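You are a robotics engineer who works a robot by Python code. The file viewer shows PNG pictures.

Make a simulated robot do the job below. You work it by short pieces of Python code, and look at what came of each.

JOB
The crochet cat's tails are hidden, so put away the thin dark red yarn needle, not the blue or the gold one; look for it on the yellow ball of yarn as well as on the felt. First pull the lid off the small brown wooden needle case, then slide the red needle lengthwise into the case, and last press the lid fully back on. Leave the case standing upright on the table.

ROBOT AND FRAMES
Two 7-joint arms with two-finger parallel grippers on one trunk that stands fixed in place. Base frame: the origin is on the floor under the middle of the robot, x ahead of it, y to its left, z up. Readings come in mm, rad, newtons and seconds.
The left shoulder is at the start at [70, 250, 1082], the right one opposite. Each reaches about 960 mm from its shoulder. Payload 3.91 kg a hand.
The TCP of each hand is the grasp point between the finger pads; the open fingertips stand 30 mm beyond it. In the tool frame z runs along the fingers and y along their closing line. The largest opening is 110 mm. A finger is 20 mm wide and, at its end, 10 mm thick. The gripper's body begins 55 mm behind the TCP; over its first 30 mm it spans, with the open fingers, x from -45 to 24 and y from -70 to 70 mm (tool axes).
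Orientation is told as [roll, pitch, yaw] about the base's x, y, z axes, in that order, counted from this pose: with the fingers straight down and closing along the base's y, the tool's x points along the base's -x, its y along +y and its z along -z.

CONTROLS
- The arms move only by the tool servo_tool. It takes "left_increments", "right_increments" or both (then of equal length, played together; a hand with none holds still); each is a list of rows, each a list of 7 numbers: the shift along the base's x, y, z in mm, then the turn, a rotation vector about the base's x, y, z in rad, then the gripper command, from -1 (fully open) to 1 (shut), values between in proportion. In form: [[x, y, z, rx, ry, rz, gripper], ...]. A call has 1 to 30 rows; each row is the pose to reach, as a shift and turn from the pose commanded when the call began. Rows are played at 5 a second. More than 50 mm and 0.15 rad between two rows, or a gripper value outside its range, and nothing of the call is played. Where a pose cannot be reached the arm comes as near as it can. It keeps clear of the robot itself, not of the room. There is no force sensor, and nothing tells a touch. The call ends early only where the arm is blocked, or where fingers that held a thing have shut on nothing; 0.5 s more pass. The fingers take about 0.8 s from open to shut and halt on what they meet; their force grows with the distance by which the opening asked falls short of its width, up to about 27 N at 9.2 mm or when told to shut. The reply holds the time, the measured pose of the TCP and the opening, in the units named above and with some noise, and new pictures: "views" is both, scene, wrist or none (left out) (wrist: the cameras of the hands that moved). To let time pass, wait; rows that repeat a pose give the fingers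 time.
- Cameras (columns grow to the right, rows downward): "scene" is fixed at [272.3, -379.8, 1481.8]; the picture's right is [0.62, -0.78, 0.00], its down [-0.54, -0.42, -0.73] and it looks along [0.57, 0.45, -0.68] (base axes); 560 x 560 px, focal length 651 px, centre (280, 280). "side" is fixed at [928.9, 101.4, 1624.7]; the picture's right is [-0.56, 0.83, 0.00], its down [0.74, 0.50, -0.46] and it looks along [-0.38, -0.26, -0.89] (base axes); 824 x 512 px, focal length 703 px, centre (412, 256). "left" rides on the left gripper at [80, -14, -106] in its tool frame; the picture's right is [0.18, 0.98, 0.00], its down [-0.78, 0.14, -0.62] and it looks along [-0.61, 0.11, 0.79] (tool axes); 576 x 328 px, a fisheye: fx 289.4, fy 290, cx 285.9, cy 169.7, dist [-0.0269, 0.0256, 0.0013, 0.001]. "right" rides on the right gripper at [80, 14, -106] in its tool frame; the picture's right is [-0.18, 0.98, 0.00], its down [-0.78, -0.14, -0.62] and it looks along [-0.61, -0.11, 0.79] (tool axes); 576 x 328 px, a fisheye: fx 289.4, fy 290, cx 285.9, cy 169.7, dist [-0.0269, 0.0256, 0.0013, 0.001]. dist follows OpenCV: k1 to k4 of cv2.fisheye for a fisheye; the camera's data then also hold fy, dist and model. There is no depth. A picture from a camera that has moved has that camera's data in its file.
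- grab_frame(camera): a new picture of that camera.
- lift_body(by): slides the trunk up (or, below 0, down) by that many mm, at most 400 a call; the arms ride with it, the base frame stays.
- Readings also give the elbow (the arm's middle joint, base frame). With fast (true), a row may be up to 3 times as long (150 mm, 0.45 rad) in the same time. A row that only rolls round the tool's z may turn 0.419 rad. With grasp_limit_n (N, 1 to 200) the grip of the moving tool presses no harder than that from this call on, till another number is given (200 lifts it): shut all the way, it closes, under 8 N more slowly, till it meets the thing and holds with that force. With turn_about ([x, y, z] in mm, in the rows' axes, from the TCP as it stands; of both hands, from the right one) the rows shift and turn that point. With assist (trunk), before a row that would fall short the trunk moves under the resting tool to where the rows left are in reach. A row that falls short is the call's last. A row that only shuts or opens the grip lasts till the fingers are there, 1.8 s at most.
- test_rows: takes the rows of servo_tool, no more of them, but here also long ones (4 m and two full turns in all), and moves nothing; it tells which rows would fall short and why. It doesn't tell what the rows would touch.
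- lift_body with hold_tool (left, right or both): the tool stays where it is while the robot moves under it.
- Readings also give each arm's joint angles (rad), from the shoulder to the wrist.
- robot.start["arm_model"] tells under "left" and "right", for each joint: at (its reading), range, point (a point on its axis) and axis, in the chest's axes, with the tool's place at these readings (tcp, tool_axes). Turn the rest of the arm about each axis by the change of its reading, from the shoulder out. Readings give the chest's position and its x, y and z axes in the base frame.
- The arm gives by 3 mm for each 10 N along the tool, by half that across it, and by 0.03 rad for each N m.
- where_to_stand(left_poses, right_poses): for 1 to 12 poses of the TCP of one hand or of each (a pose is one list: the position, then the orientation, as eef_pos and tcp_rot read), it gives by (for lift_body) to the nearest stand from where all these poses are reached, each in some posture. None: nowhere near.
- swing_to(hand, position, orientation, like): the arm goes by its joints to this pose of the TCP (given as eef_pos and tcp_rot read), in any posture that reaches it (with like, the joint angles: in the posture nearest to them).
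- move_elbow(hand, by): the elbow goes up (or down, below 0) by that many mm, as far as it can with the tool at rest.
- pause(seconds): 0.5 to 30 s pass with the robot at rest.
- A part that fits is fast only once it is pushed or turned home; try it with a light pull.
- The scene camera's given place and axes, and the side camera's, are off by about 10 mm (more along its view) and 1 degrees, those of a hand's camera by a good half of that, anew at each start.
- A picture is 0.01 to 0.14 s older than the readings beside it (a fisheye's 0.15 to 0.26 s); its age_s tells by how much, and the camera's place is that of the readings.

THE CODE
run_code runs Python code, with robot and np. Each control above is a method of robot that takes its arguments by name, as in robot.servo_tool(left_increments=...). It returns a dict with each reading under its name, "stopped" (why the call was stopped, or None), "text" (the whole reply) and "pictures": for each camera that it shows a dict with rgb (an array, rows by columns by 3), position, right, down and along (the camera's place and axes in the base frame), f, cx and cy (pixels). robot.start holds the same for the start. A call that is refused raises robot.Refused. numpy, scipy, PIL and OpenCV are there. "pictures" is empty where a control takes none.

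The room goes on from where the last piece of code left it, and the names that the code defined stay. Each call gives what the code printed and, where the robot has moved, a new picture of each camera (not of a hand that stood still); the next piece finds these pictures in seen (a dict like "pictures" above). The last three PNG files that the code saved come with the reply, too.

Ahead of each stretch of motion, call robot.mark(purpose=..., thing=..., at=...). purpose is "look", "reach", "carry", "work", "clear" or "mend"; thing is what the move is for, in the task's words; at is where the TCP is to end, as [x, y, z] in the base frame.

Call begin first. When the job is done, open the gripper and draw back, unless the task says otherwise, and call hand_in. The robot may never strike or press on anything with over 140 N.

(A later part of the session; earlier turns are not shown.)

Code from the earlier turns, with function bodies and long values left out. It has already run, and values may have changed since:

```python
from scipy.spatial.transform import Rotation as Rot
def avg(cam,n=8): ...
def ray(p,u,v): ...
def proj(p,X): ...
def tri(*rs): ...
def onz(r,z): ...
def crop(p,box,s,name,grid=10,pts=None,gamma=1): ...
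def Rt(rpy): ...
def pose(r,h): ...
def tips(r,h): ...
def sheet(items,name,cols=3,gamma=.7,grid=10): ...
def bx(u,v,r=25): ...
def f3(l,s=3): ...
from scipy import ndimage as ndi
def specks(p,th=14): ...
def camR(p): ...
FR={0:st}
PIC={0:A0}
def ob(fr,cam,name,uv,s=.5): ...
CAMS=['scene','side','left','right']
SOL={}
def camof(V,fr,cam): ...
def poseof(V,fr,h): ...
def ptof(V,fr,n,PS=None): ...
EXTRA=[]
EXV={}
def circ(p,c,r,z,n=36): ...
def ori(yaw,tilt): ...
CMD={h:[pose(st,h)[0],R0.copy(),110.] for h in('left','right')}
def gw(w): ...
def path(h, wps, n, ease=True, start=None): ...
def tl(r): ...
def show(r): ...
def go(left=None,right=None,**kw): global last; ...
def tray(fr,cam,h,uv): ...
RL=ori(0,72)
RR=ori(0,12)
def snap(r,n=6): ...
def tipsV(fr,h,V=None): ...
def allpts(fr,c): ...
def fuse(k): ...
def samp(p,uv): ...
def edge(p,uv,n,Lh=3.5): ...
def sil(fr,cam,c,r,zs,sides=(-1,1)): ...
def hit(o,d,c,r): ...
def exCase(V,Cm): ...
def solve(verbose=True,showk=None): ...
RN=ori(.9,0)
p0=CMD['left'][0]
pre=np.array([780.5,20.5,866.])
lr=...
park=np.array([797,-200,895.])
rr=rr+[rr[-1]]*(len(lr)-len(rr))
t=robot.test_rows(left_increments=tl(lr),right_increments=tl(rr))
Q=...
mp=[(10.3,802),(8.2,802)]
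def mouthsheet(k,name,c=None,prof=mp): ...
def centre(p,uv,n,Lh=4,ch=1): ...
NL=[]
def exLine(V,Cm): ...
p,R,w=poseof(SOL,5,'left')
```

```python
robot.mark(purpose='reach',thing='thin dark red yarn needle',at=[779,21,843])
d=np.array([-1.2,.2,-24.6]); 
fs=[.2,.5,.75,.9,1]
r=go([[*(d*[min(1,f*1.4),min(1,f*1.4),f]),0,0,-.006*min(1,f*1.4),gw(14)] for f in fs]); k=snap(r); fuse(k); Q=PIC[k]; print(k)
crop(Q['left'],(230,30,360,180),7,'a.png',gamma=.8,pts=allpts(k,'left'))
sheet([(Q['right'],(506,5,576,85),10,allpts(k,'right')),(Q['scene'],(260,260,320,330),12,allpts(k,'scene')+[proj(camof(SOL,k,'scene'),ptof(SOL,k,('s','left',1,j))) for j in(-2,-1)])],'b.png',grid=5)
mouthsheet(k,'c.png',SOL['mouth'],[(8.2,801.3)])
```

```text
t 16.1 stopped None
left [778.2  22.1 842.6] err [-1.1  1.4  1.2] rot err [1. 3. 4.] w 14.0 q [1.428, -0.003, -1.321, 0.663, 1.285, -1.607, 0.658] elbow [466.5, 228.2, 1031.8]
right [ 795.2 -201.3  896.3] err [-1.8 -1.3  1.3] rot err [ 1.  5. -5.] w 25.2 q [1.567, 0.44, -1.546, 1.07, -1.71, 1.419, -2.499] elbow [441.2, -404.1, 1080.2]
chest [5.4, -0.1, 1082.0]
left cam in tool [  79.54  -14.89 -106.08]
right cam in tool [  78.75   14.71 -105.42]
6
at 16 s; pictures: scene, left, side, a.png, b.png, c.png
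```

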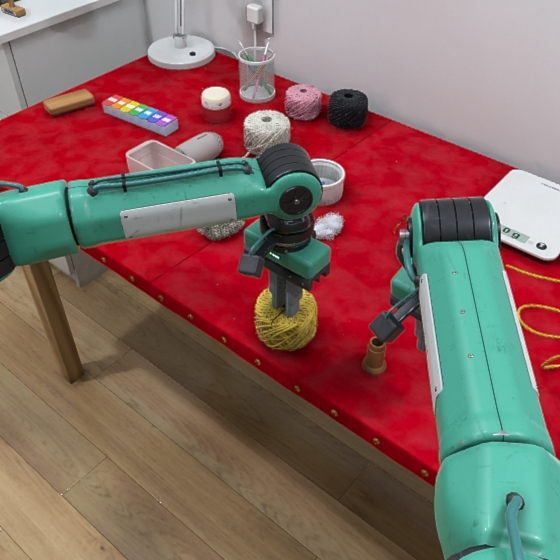

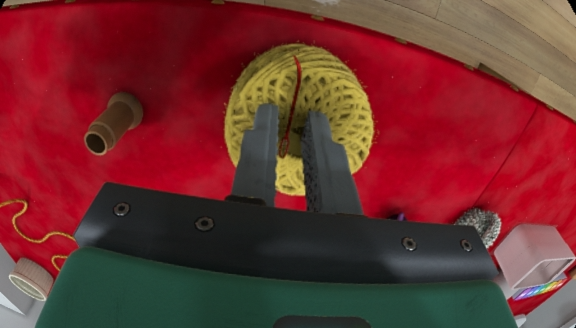

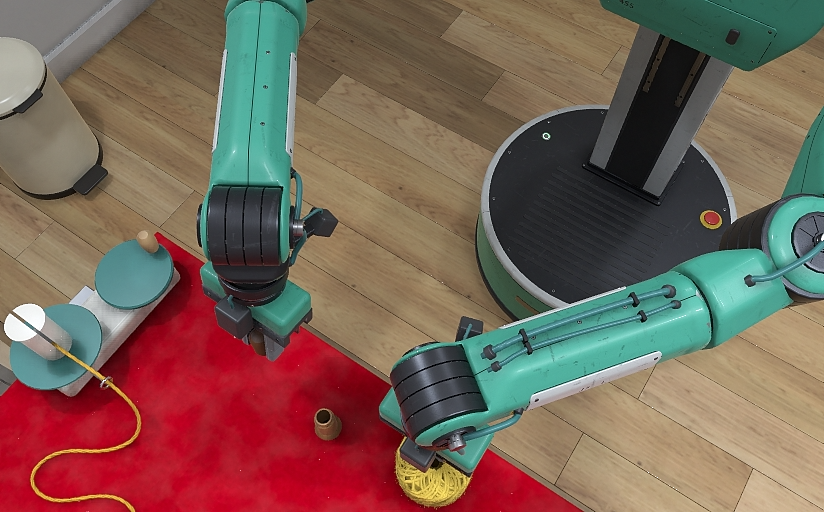

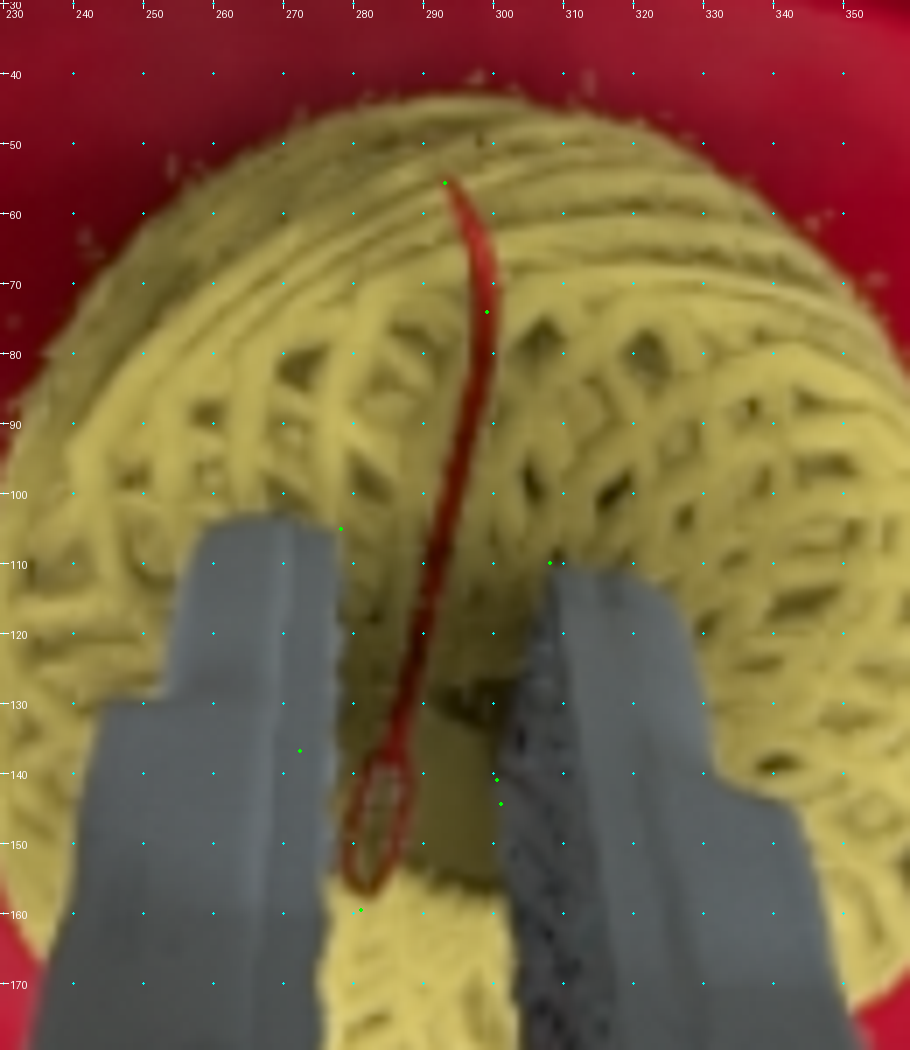

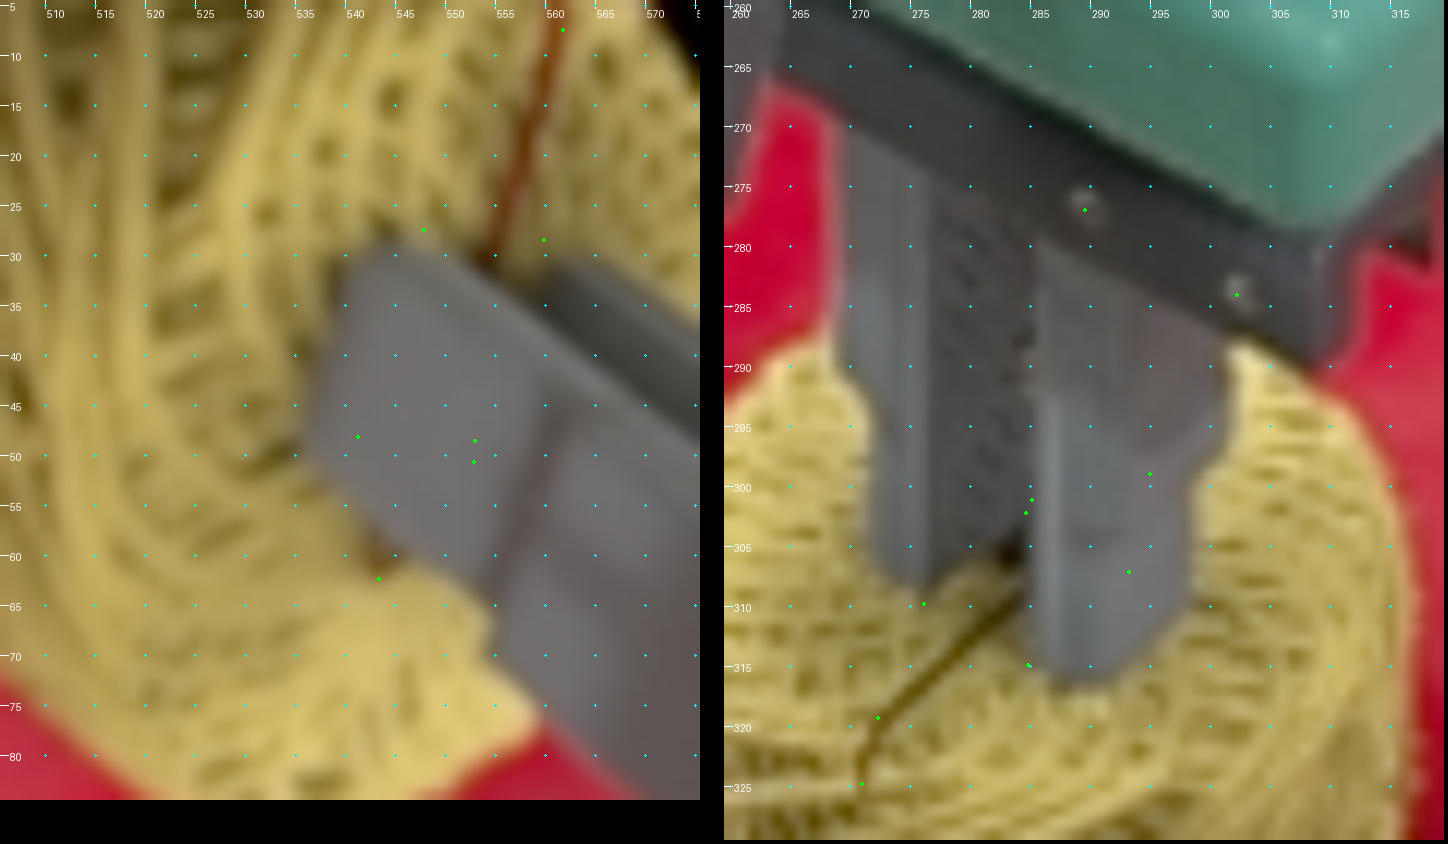

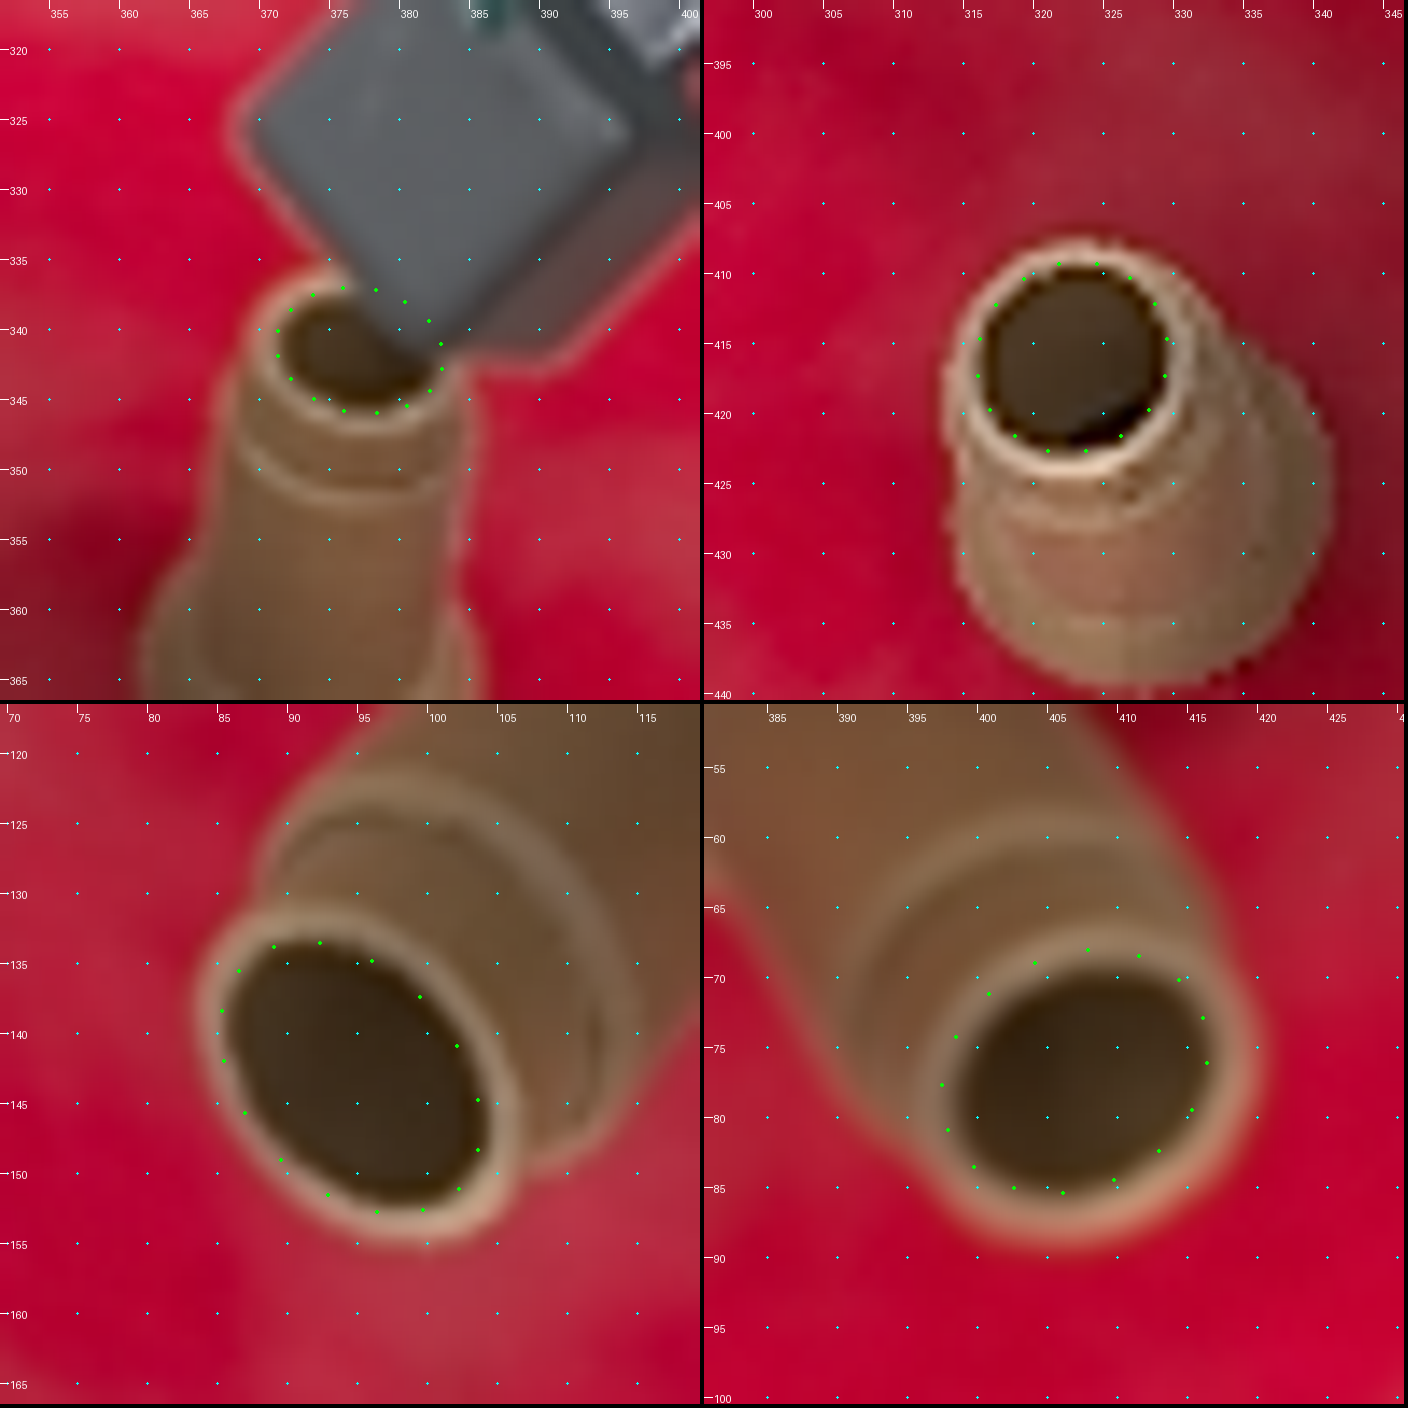

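```python
def darkc(p,uv,r=16):
    u0,v0=int(uv[0])-r,int(uv[1])-r; a=p['rgbf'][v0:v0+2*r+1,u0:u0+2*r+1,0]; z=ndi.zoom(a,4,order=1,grid_mode=True,mode='nearest')
    c=z[4*r,4*r]; th=(c+np.percentile(z,70))/2
    lab,n=ndi.label(z<th); m=lab==lab[4*r,4*r]; vv,uu=np.nonzero(m)
    return np.array([u0+(uu.mean()+.5)/4-.5,v0+(vv.mean()+.5)/4-.5]),m.sum()/16
print(darkc(PIC[5]['left'],(110,124)),darkc(PIC[6]['left'],(95,143)))
ob(6,'left','mouth',(95,142.9),.3);ob(6,'right','mouth',(407.6,77.8),.3)
for n,uv,s in[('eye',(282,157.8),.5),('tip',(293.5,54.3),.8)]: ob(6,'left',n,uv,s)
ob(6,'scene',('s','left',1,-1),(289.7,276.6),.4);ob(6,'scene',('s','left',1,-2),(302.5,283.8),.4)
ob(6,'scene',('f','left',1,1),(276.3,309.2),.6); ob(6,'right',('f','left',1,1),(561,29),.8)
for fr,cam,ts in[(6,'left',(.12,.25,.38,.5,.58)),(6,'right',(.1,.2,.3))]:
    p=camof(SOL,fr,cam)
    for t_ in ts:
        X=SOL['bend']+(SOL['eye']-SOL['bend'])*t_; u=proj(p,X); tt=proj(p,X+[1,0,0])-u; n=np.array([-tt[1],tt[0]])/np.linalg.norm(tt)
        NL.append((fr,cam,centre(p,u,n,4.5)))
solve()
p,R,w=poseof(SOL,6,'left'); print(p.round(2),(p-CMD['left'][0]).round(2),(Rot.from_matrix(R@CMD['left'][1].T).as_rotvec()*1000).round(1),SOL['line'].round(2))
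l=SOL['line']; print(R.T@([755,l[0],l[1]]-p),R.T@([785,l[2],l[3]]-p),R.T@(SOL['eye']-p),R.T@(SOL['tip']-p))
```

```text
(array([114.55788054, 119.52378812]), np.float64(469.3125)) (array([ 95.20470933, 142.67558585]), np.float64(277.375))
cost 78.51441458257733 554 181
('bias', 'left') [-0.  -0.  -0.1] [0.4 0.4 0.4]
('bias', 'right') [-0.  0.  0.] [0.4 0.4 0.4]
('e', 0, 'left') [ 0.2  0.2 -0.4 -0.3  0.1 -0.9] [0.6 0.6 0.7 1.5 1.7 1.6]
('e', 0, 'right') [ 0.4  0.3  0.2 -0.3  0.3  0.1] [0.6 0.6 0.6 1.4 1.7 1.6]
('e', 1, 'left') [ 0.4  0.1 -0.8  1.5  0.3  0.3] [0.5 0.4 0.5 1.7 2.2 1.8]
('e', 1, 'right') [ 0.4 -0.4 -0.8 -1.4 -1.   0.6] [0.5 0.5 0.5 1.6 2.1 1.7]
('e', 2, 'left') [-2.7 -0.5  0.2  1.4 -0.4 -2.3] [0.6 0.4 0.5 2.1 2.2 2.2]
('e', 2, 'right') [-0.2  0.4  1.6  1.5  0.7  1.5] [0.5 0.4 0.6 1.9 2.  2. ]
('e', 5, 'left') [ 0.7  0.1  0.1 -0.3 -1.6  3.6] [0.5 0.4 0.6 2.1 2.2 2.4]
('e', 5, 'right') [-0.2  0.1 -0.4 -0.7  0.   0.4] [0.6 0.6 0.7 2.2 2.4 2.3]
('e', 6, 'left') [ 0.2 -0.1  0.7  0.6 -0.6 -0.7] [0.5 0.4 0.5 2.1 2.2 2. ]
('e', 6, 'right') [-0.4 -0.2 -0.3  0.6  0.8 -1. ] [0.6 0.6 0.7 2.2 2.4 2.3]
bend [749.2  20.4 814.8] [0.7 0.6 0.8]
case [ 820.3 -110.3   12.4  794.2  757.9] [0.6 0.5 0.1 0.7 0.7]
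corner [ 730.2 -489.   747.6] [1.1 2.  2.2]
eye [801.   21.2 814.4] [0.6 0.6 0.7]
geo [  9.8   0.9  29.9  23.5  25.2  45.9 -64.5] [0.1 0.1 0.3 0.2 0.1 0.2 0.4]
hole [790.   30.5 812.6] [0.7 0.6 0.8]
knob [ 765.3 -440.6  838.7] [0.9 1.3 1.4]
left [-6.8 -2.6  1.5 -0.8  3.4  1.8] [0.3 0.2 0.4 1.5 1.3 1.1]
line [ 21.  813.9  21.1 814.2] [0.5 0.7 0.5 0.7]
mouth [ 820.2 -109.9  801.4] [0.6 0.5 0.7]
right [ -0.2  -3.    1.1 -12.3   8.9  -5.3] [0.3 0.2 0.5 1.6 1.3 1.2]
scene [  3.5  -1.7   4.6 -12.6 -12.6 -18.7] [1.6 1.3 1.6 1.7 1.6 1.4]
side [ 5.4  2.8 15.   0.4 -5.2  8.7] [1.8 1.7 1.5 2.2 2.2 1.4]
tip [740.8  15.8 813.7] [0.6 0.6 0.8]
top [ 820.3 -110.3  827. ] [0.6 0.5 0.7]
res (2, 'side', ('f', 'left', -1, 1)) [ 1.5 -2.3]
[ 0.7  0.1  0.4  0.4  0.4 -0.   0.1  0.1  0.7  0.1  1.  -0.5  0.4 -0.1  0.1  0.5  0.1  0.3 -0.1  0.1  0.2 -0.2 -0.4 -0.2  1.4  0.   0.6  0.4  1.4 -0.2  0.9
  0.3  0.1 -0.3  0.  -0.5 -0.2 -0.  -0.1 -0.1 -0.1 -0.2 -0.3 -0.1  0.3  0.2 -0.2 -0.7 -0.6 -0.8 -0.   0.1  0.3 -0.3 -0.2 -0.3 -0.6  0.3 -1.   0.5  0.5 -0.5
  0.3 -0.3  0.6]
[778.64  21.53 843.29] [-0.66  0.83  1.89] [1.6 2.4 3.6] [ 20.95 813.95  21.07 814.22]
[23.57055912 -0.31170787 29.40549385] [-6.42761325 -0.59243049 29.06101676] [-22.45618447  -0.68942071  28.86919767] [37.85297708 -5.29521626 29.68071468]
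at 16 s; pictures: none, as the robot has not moved
```

```python
robot.mark(purpose='reach',thing='thin dark red yarn needle',at=[779,21,843])
r=go([[0,-.4,-.6,0,0,0,1]]*3); k=snap(r); fuse(k); Q=PIC[k]; print(k)
crop(Q['left'],(230,30,360,180),7,'a.png',gamma=.8)
```

```text
t 17.7 stopped None
left [779.6  21.5 841.3] err [0.3 1.2 0.5] rot err [2. 3. 4.] w 1.2 q [1.426, -0.009, -1.321, 0.654, 1.283, -1.606, 0.653] elbow [462.8, 225.4, 1028.4]
right [ 795.3 -201.3  896.3] err [-1.7 -1.3  1.3] rot err [ 1.  5. -5.] w 25.2 q [1.567, 0.44, -1.546, 1.07, -1.71, 1.421, -2.499] elbow [441.2, -404.1, 1080.2]
chest [5.5, -0.1, 1082.0]
left cam in tool [  80.84  -15.16 -106.99]
right cam in tool [  78.84   14.61 -105.45]
7
at 18 s; pictures: scene, left, side, a.png
```

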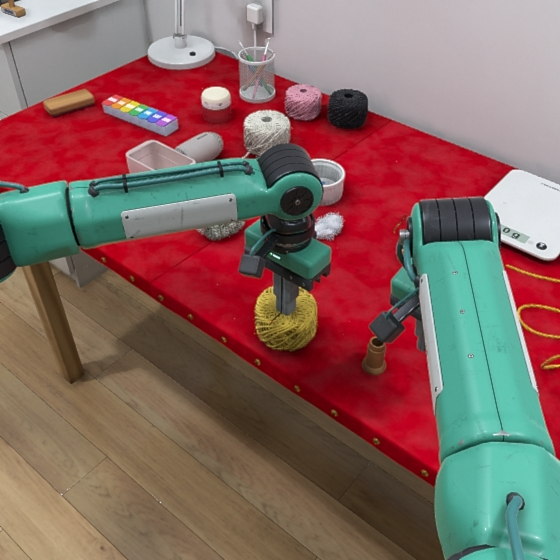

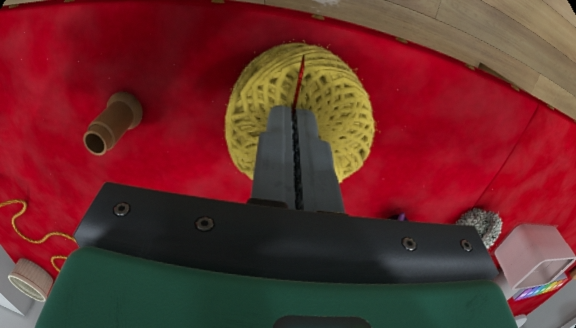

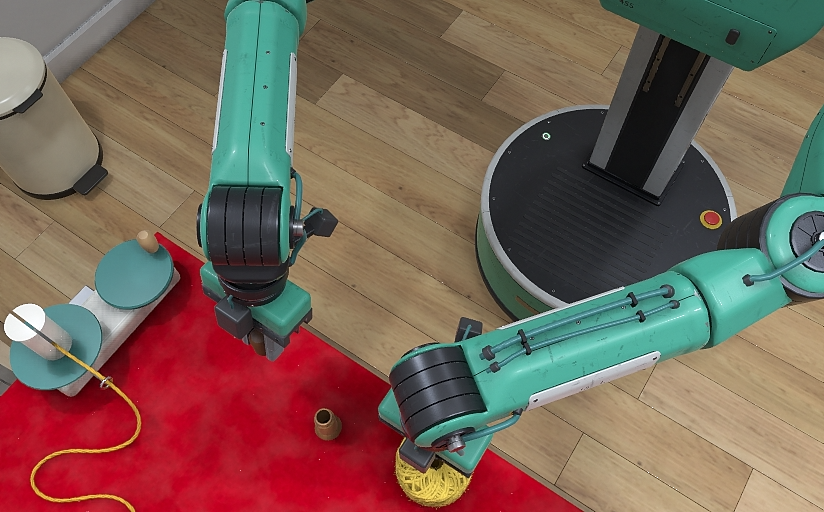

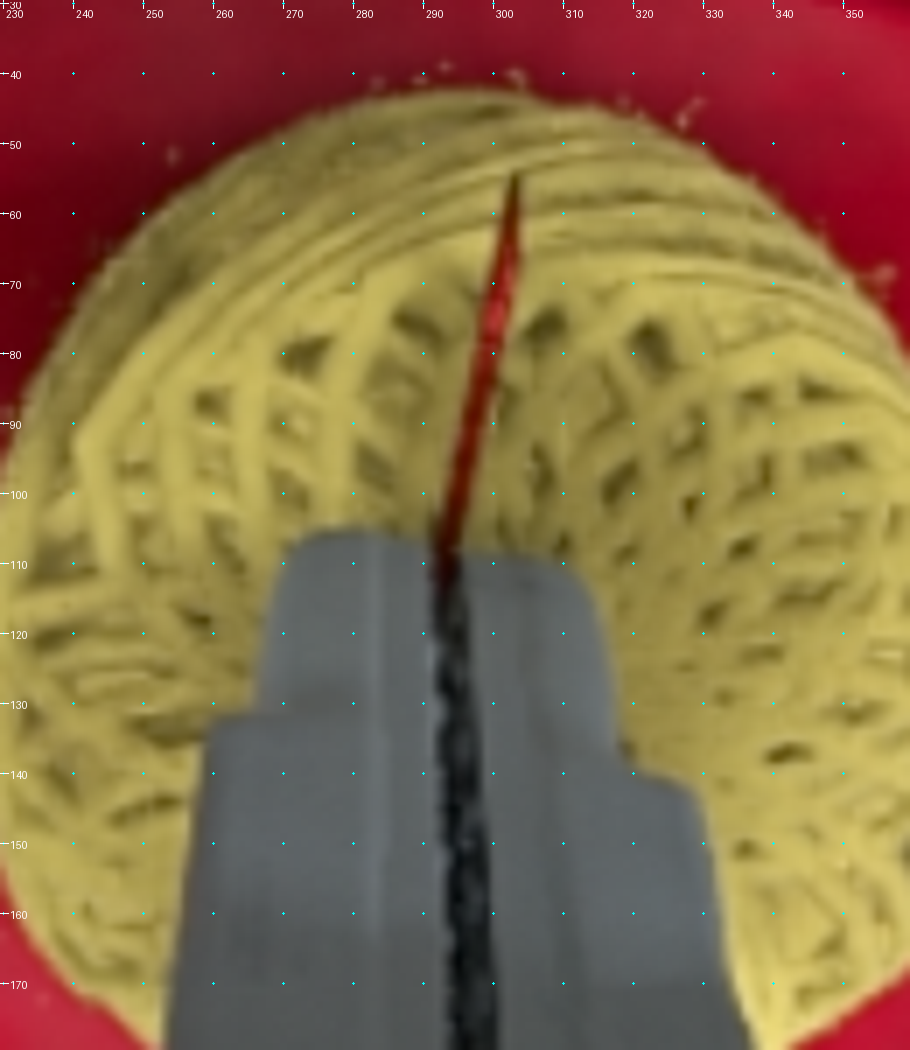

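```python
robot.mark(purpose='carry',thing='thin dark red yarn needle',at=[790,-110,850])
p0,Rn,_=CMD['left']
rows=[[0,0,3,0,0,0,1],[0,0,9,0,0,0,1],[0,-1,18,0,-.03,0,1],[0,-5,29,0,-.11,0,1]]
r=go(rows); k=snap(r); fuse(k); Q=PIC[k]; print(k)
def toolpts(k,cam,h,X):
    p,R,w=poseof(SOL,k,h); c=camof(SOL,k,cam); return [proj(c,p+R@np.array(x,float)) for x in X]
NP=[(-22.5,0,29),(10,0,29),(29,0,29),(38,0,29),(38,0,34),(38,0,24)]
sheet([(Q['left'],(260,40,330,130),8,toolpts(k,'left','left',NP)),(Q['right'],(506,5,576,95),8,toolpts(k,'right','left',NP)),(Q['scene'],(260,260,320,330),10,toolpts(k,'scene','left',NP))],'b.png',grid=5)
```

```text
t 18.9 stopped None
left [776.9  17.8 871.6] err [-2.4  2.5  1.8] rot err [ 1. -4.  0.] w 1.2 q [1.456, 0.065, -1.353, 0.84, 1.264, -1.564, 0.761] elbow [467.9, 255.4, 1041.5]
right [ 795.4 -201.4  896.1] err [-1.6 -1.4  1.1] rot err [ 1.  5. -5.] w 25.2 q [1.567, 0.44, -1.548, 1.07, -1.71, 1.419, -2.499] elbow [441.2, -404.1, 1080.2]
chest [5.6, 0.0, 1082.2]
left cam in tool [  79.87  -16.29 -105.67]
right cam in tool [  78.82   14.71 -105.54]
8
at 19 s; pictures: scene, left, side, b.png
```

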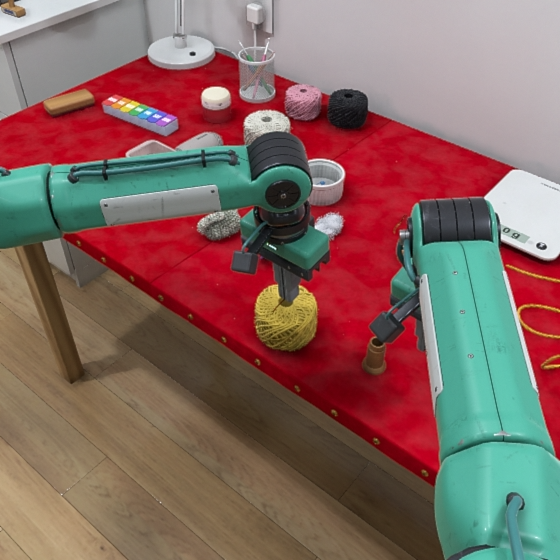

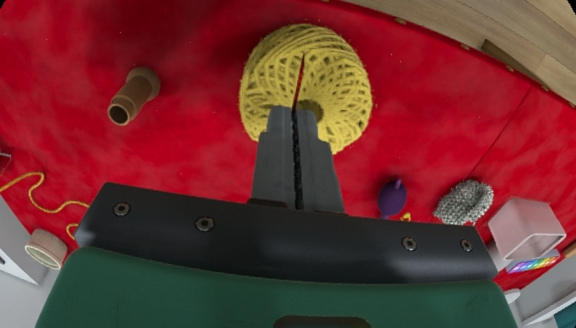

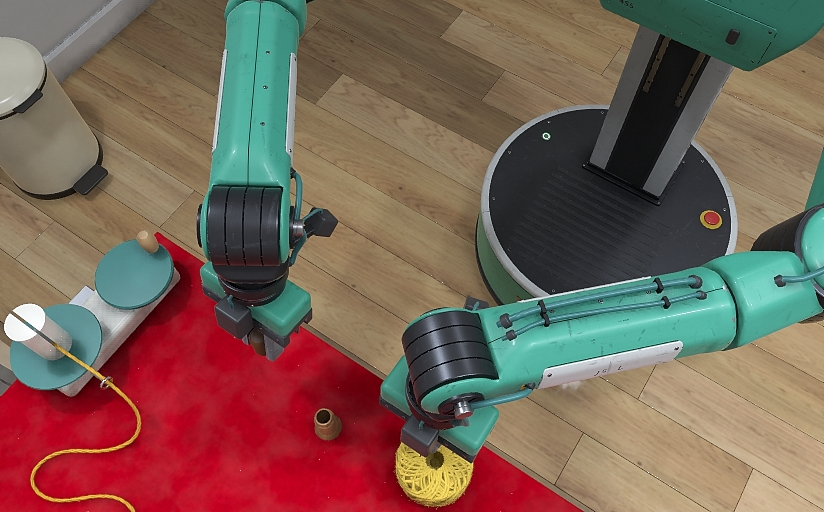

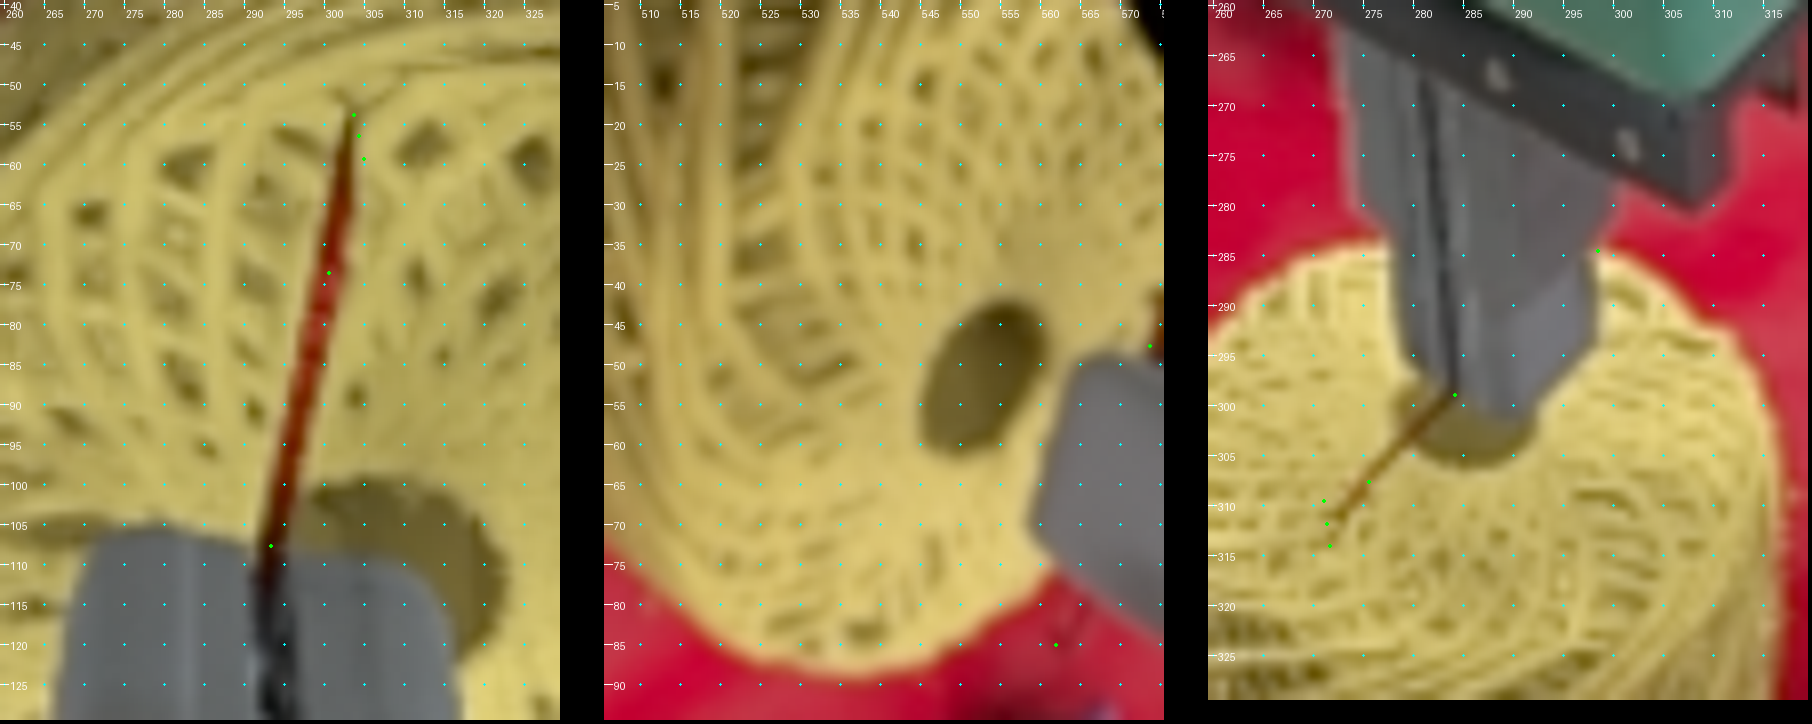

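```python
RI=ori(0,90)
lr=path('left',[(np.array([784,-52,881.]),ori(0,50),0),(np.array([790.5,-110.8,851.]),RI,0)],16)
t=robot.test_rows(left_increments=tl(lr)); print(t['text'])
if t['text'].startswith('every'):
    robot.mark(purpose='carry',thing='thin dark red yarn needle',at=[790,-110,851])
    r=go(lr); k=snap(r); fuse(k); Q=PIC[k]; print(k)
    NP=[(-22.5,0,29),(10,0,29),(29,0,29),(38,0,33.5)]
    def insheet(k,name):
        it=[]
        for cam,rad in zip(CAMS,(35,35,70,50)):
            c=camof(SOL,k,cam)
            it.append((PIC[k][cam],bx(*proj(c,SOL['mouth']+[0,0,18]),rad),700//(2*rad),toolpts(k,cam,'left',NP)+circ(c,SOL['mouth'],10.2,801.4,16)))
        sheet(it,name,cols=2)
    insheet(k,'a.png')
```

```text
every row is in reach
t 23.1 stopped None
left [ 789.8 -109.   853. ] err [-0.7  1.8  2. ] rot err [ 0. -4.  1.] w 1.2 q [1.288, -0.038, -1.777, 1.114, -0.291, -1.227, 1.887] elbow [450.6, 215.9, 966.7]
right [ 795.3 -201.5  896.1] err [-1.7 -1.5  1.1] rot err [ 1.  5. -5.] w 25.2 q [1.567, 0.44, -1.546, 1.068, -1.709, 1.421, -2.501] elbow [442.1, -403.1, 1082.0]
chest [5.3, -0.4, 1082.0]
left cam in tool [  80.99  -15.53 -106.92]
right cam in tool [  78.75   14.61 -105.42]
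9
at 23 s; pictures: scene, left, side, a.png
```

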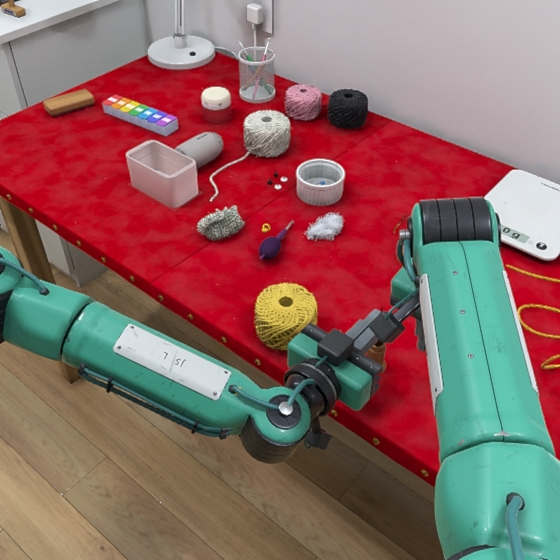

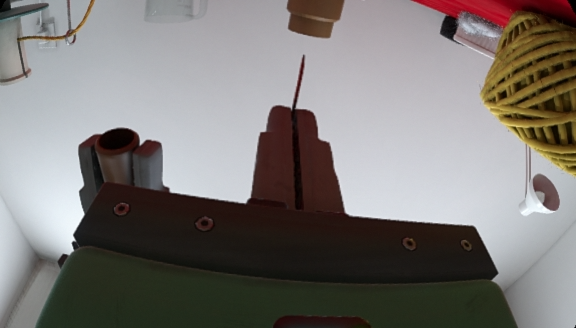

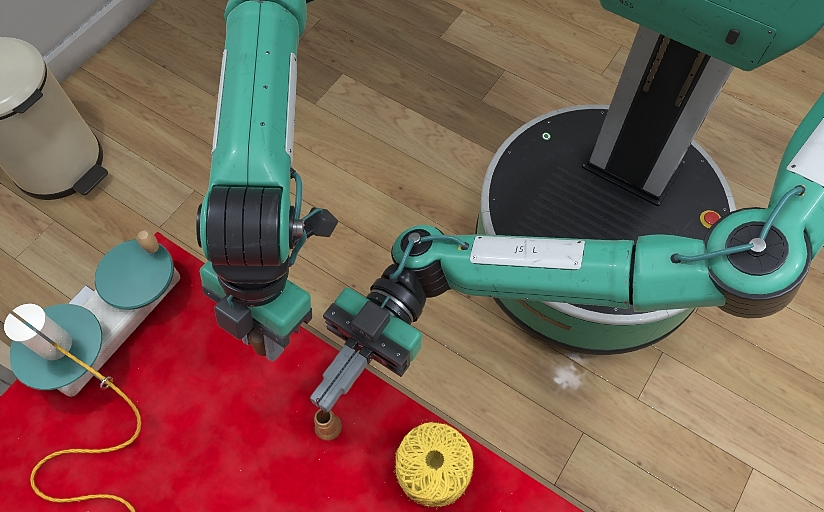

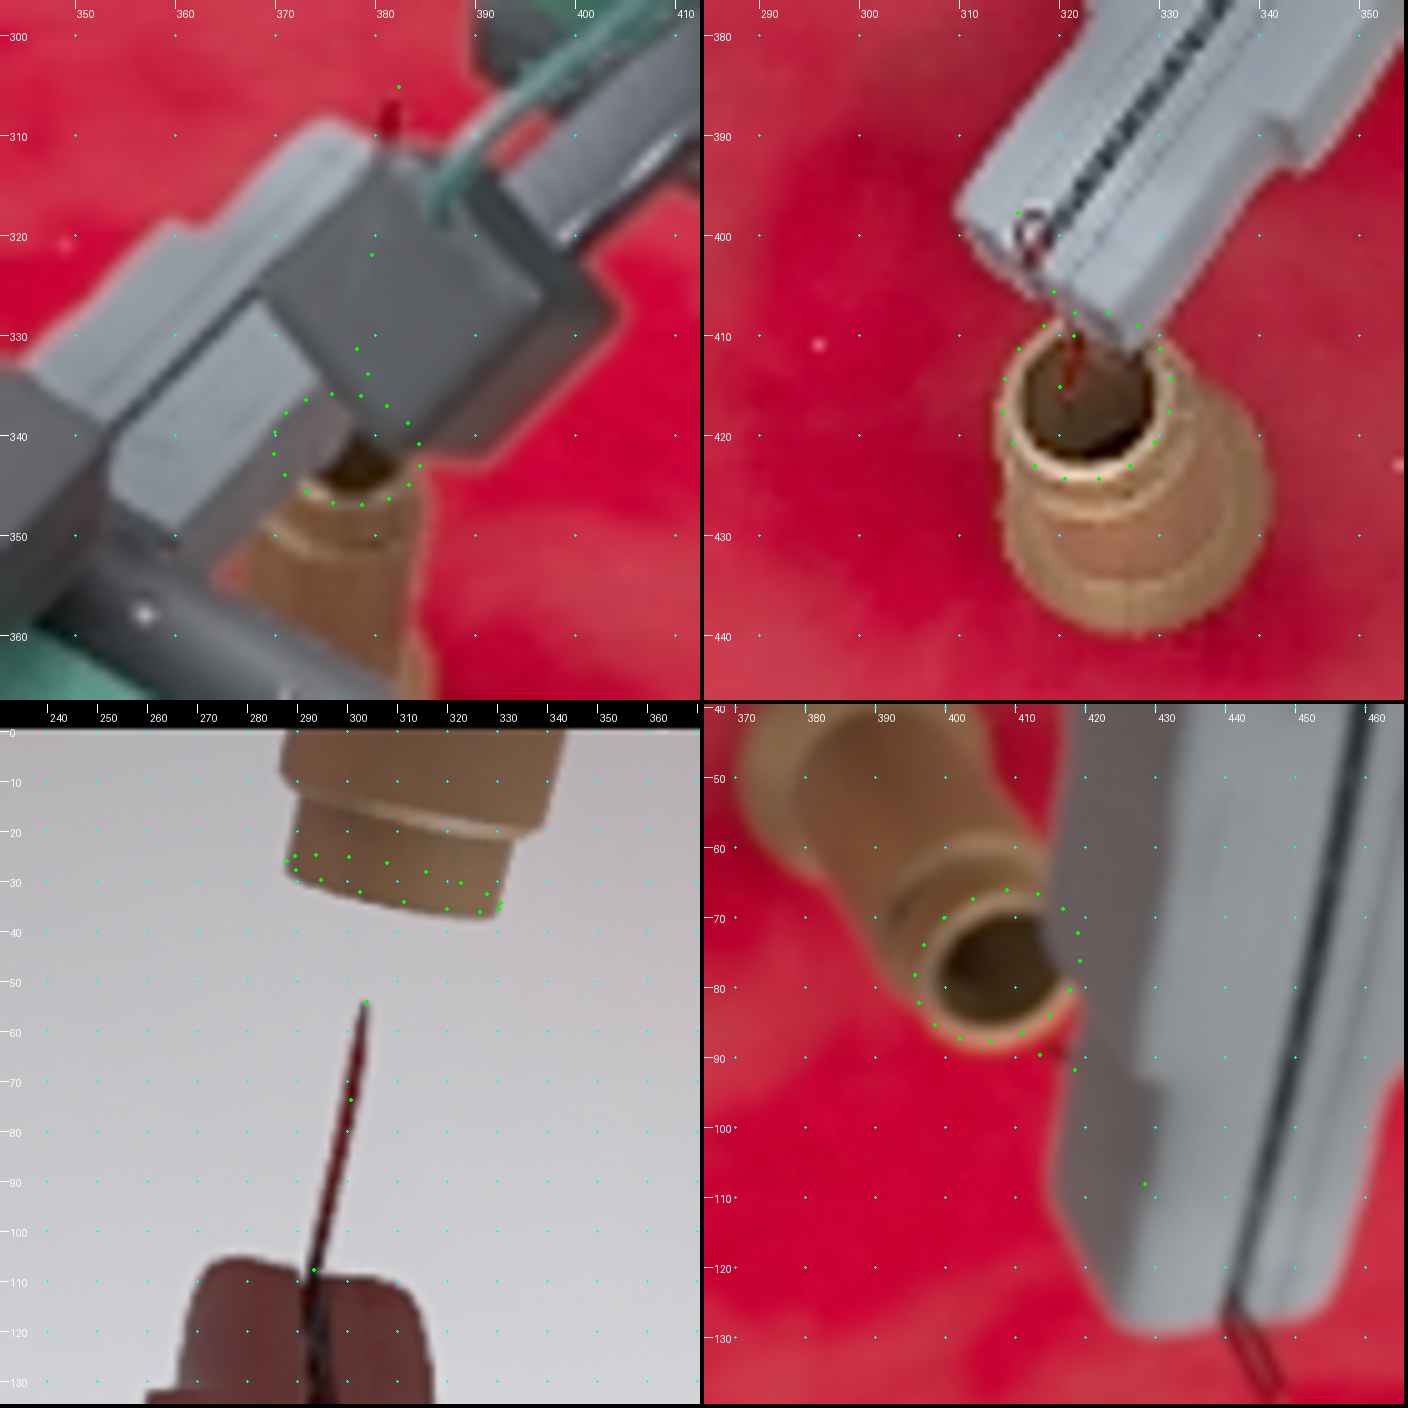

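```python
robot.mark(purpose='work',thing='slide the red needle into the needle case',at=[789,-110,815])
d=np.array([-.5,-.6,-36.5])
r=go([[*(d*f),0,0,0,1] for f in[.08,.22,.4,.58,.75,.88,.96,1]]); k=snap(r); fuse(k); Q=PIC[k]; print(k)
insheet(k,'a.png')
```

```text
t 25.1 stopped None
left [ 790.5 -109.8  814.5] err [0.5 1.6 0. ] rot err [ 0. -1.  1.] w 1.2 q [1.236, -0.07, -1.81, 1.03, -0.337, -1.201, 1.95] elbow [445.8, 203.6, 948.5]
right [ 795.3 -201.5  896.2] err [-1.7 -1.5  1.2] rot err [ 1.  5. -5.] w 25.2 q [1.566, 0.44, -1.548, 1.07, -1.71, 1.417, -2.499] elbow [440.0, -400.8, 1080.5]
chest [6.1, -1.9, 1082.4]
left cam in tool [  79.71  -15.   -106.78]
right cam in tool [  78.84   14.61 -105.45]
10
at 25 s; pictures: scene, left, side, a.png
```

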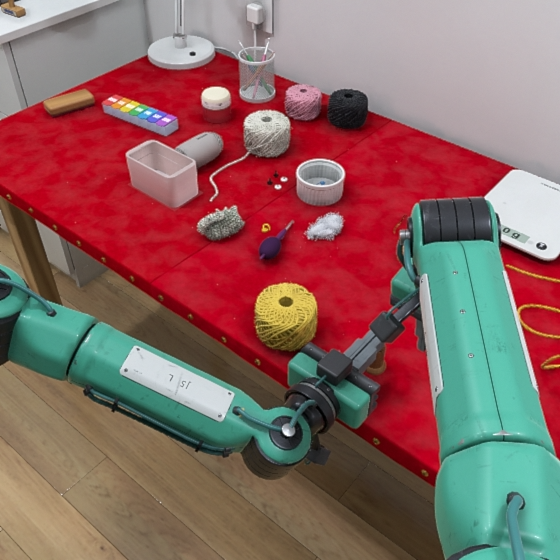

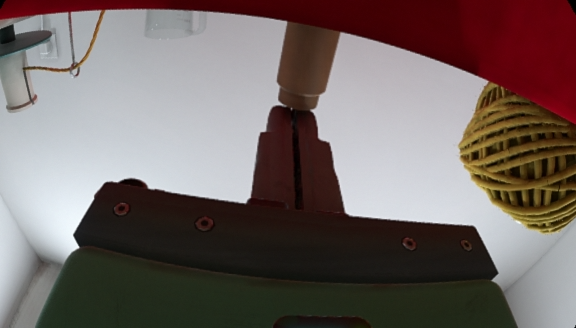

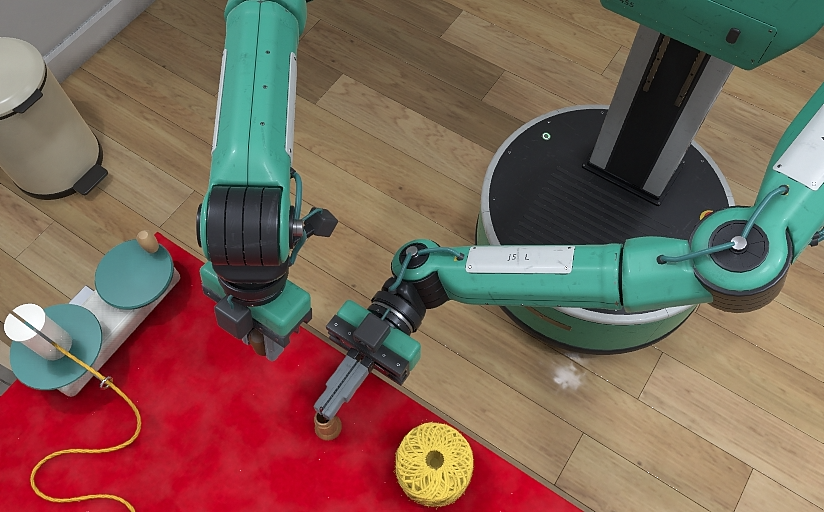

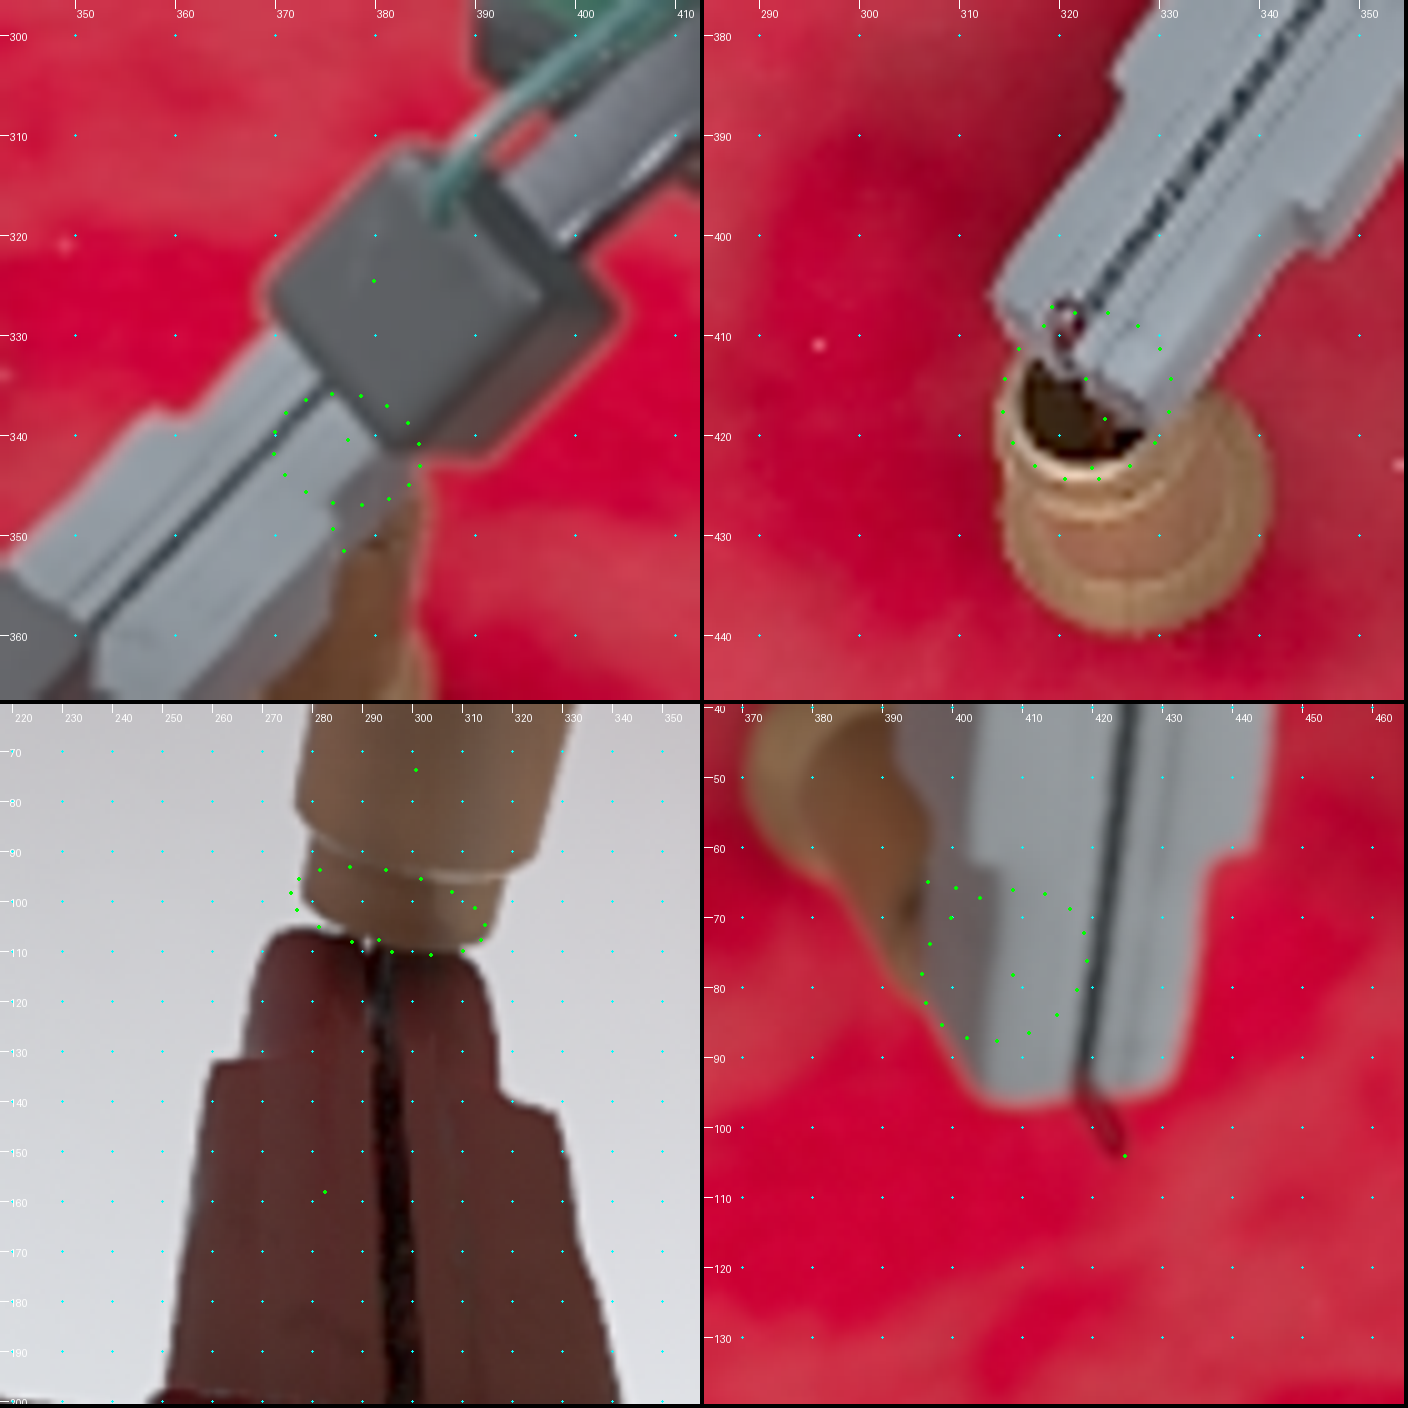

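```python
robot.mark(purpose='clear',thing='thin dark red yarn needle',at=[790,-110,815])
r=go([[0,0,0,0,0,0,gw(16)],[0,0,0,0,0,0,gw(42)]],views='wrist')
k=snap(r); fuse(k); Q=PIC[k]; print(k); NP=[]
insheet(k,'a.png')
```

```text
t 26.1 stopped None
left [ 790.  -109.9  814.7] err [0.  1.5 0.2] rot err [2. 1. 0.] w 42.0 q [1.237, -0.068, -1.81, 1.033, -0.335, -1.203, 1.944] elbow [445.8, 203.6, 948.5]
right [ 795.3 -201.5  896.1] err [-1.7 -1.5  1.1] rot err [ 1.  5. -5.] w 25.2 q [1.564, 0.44, -1.548, 1.068, -1.71, 1.417, -2.499] elbow [440.0, -400.8, 1080.5]
chest [6.1, -1.9, 1082.5]
left cam in tool [  78.15  -15.33 -106.74]
right cam in tool [  78.82   14.71 -105.54]
11
at 26 s; pictures: scene, left, side, a.png
```

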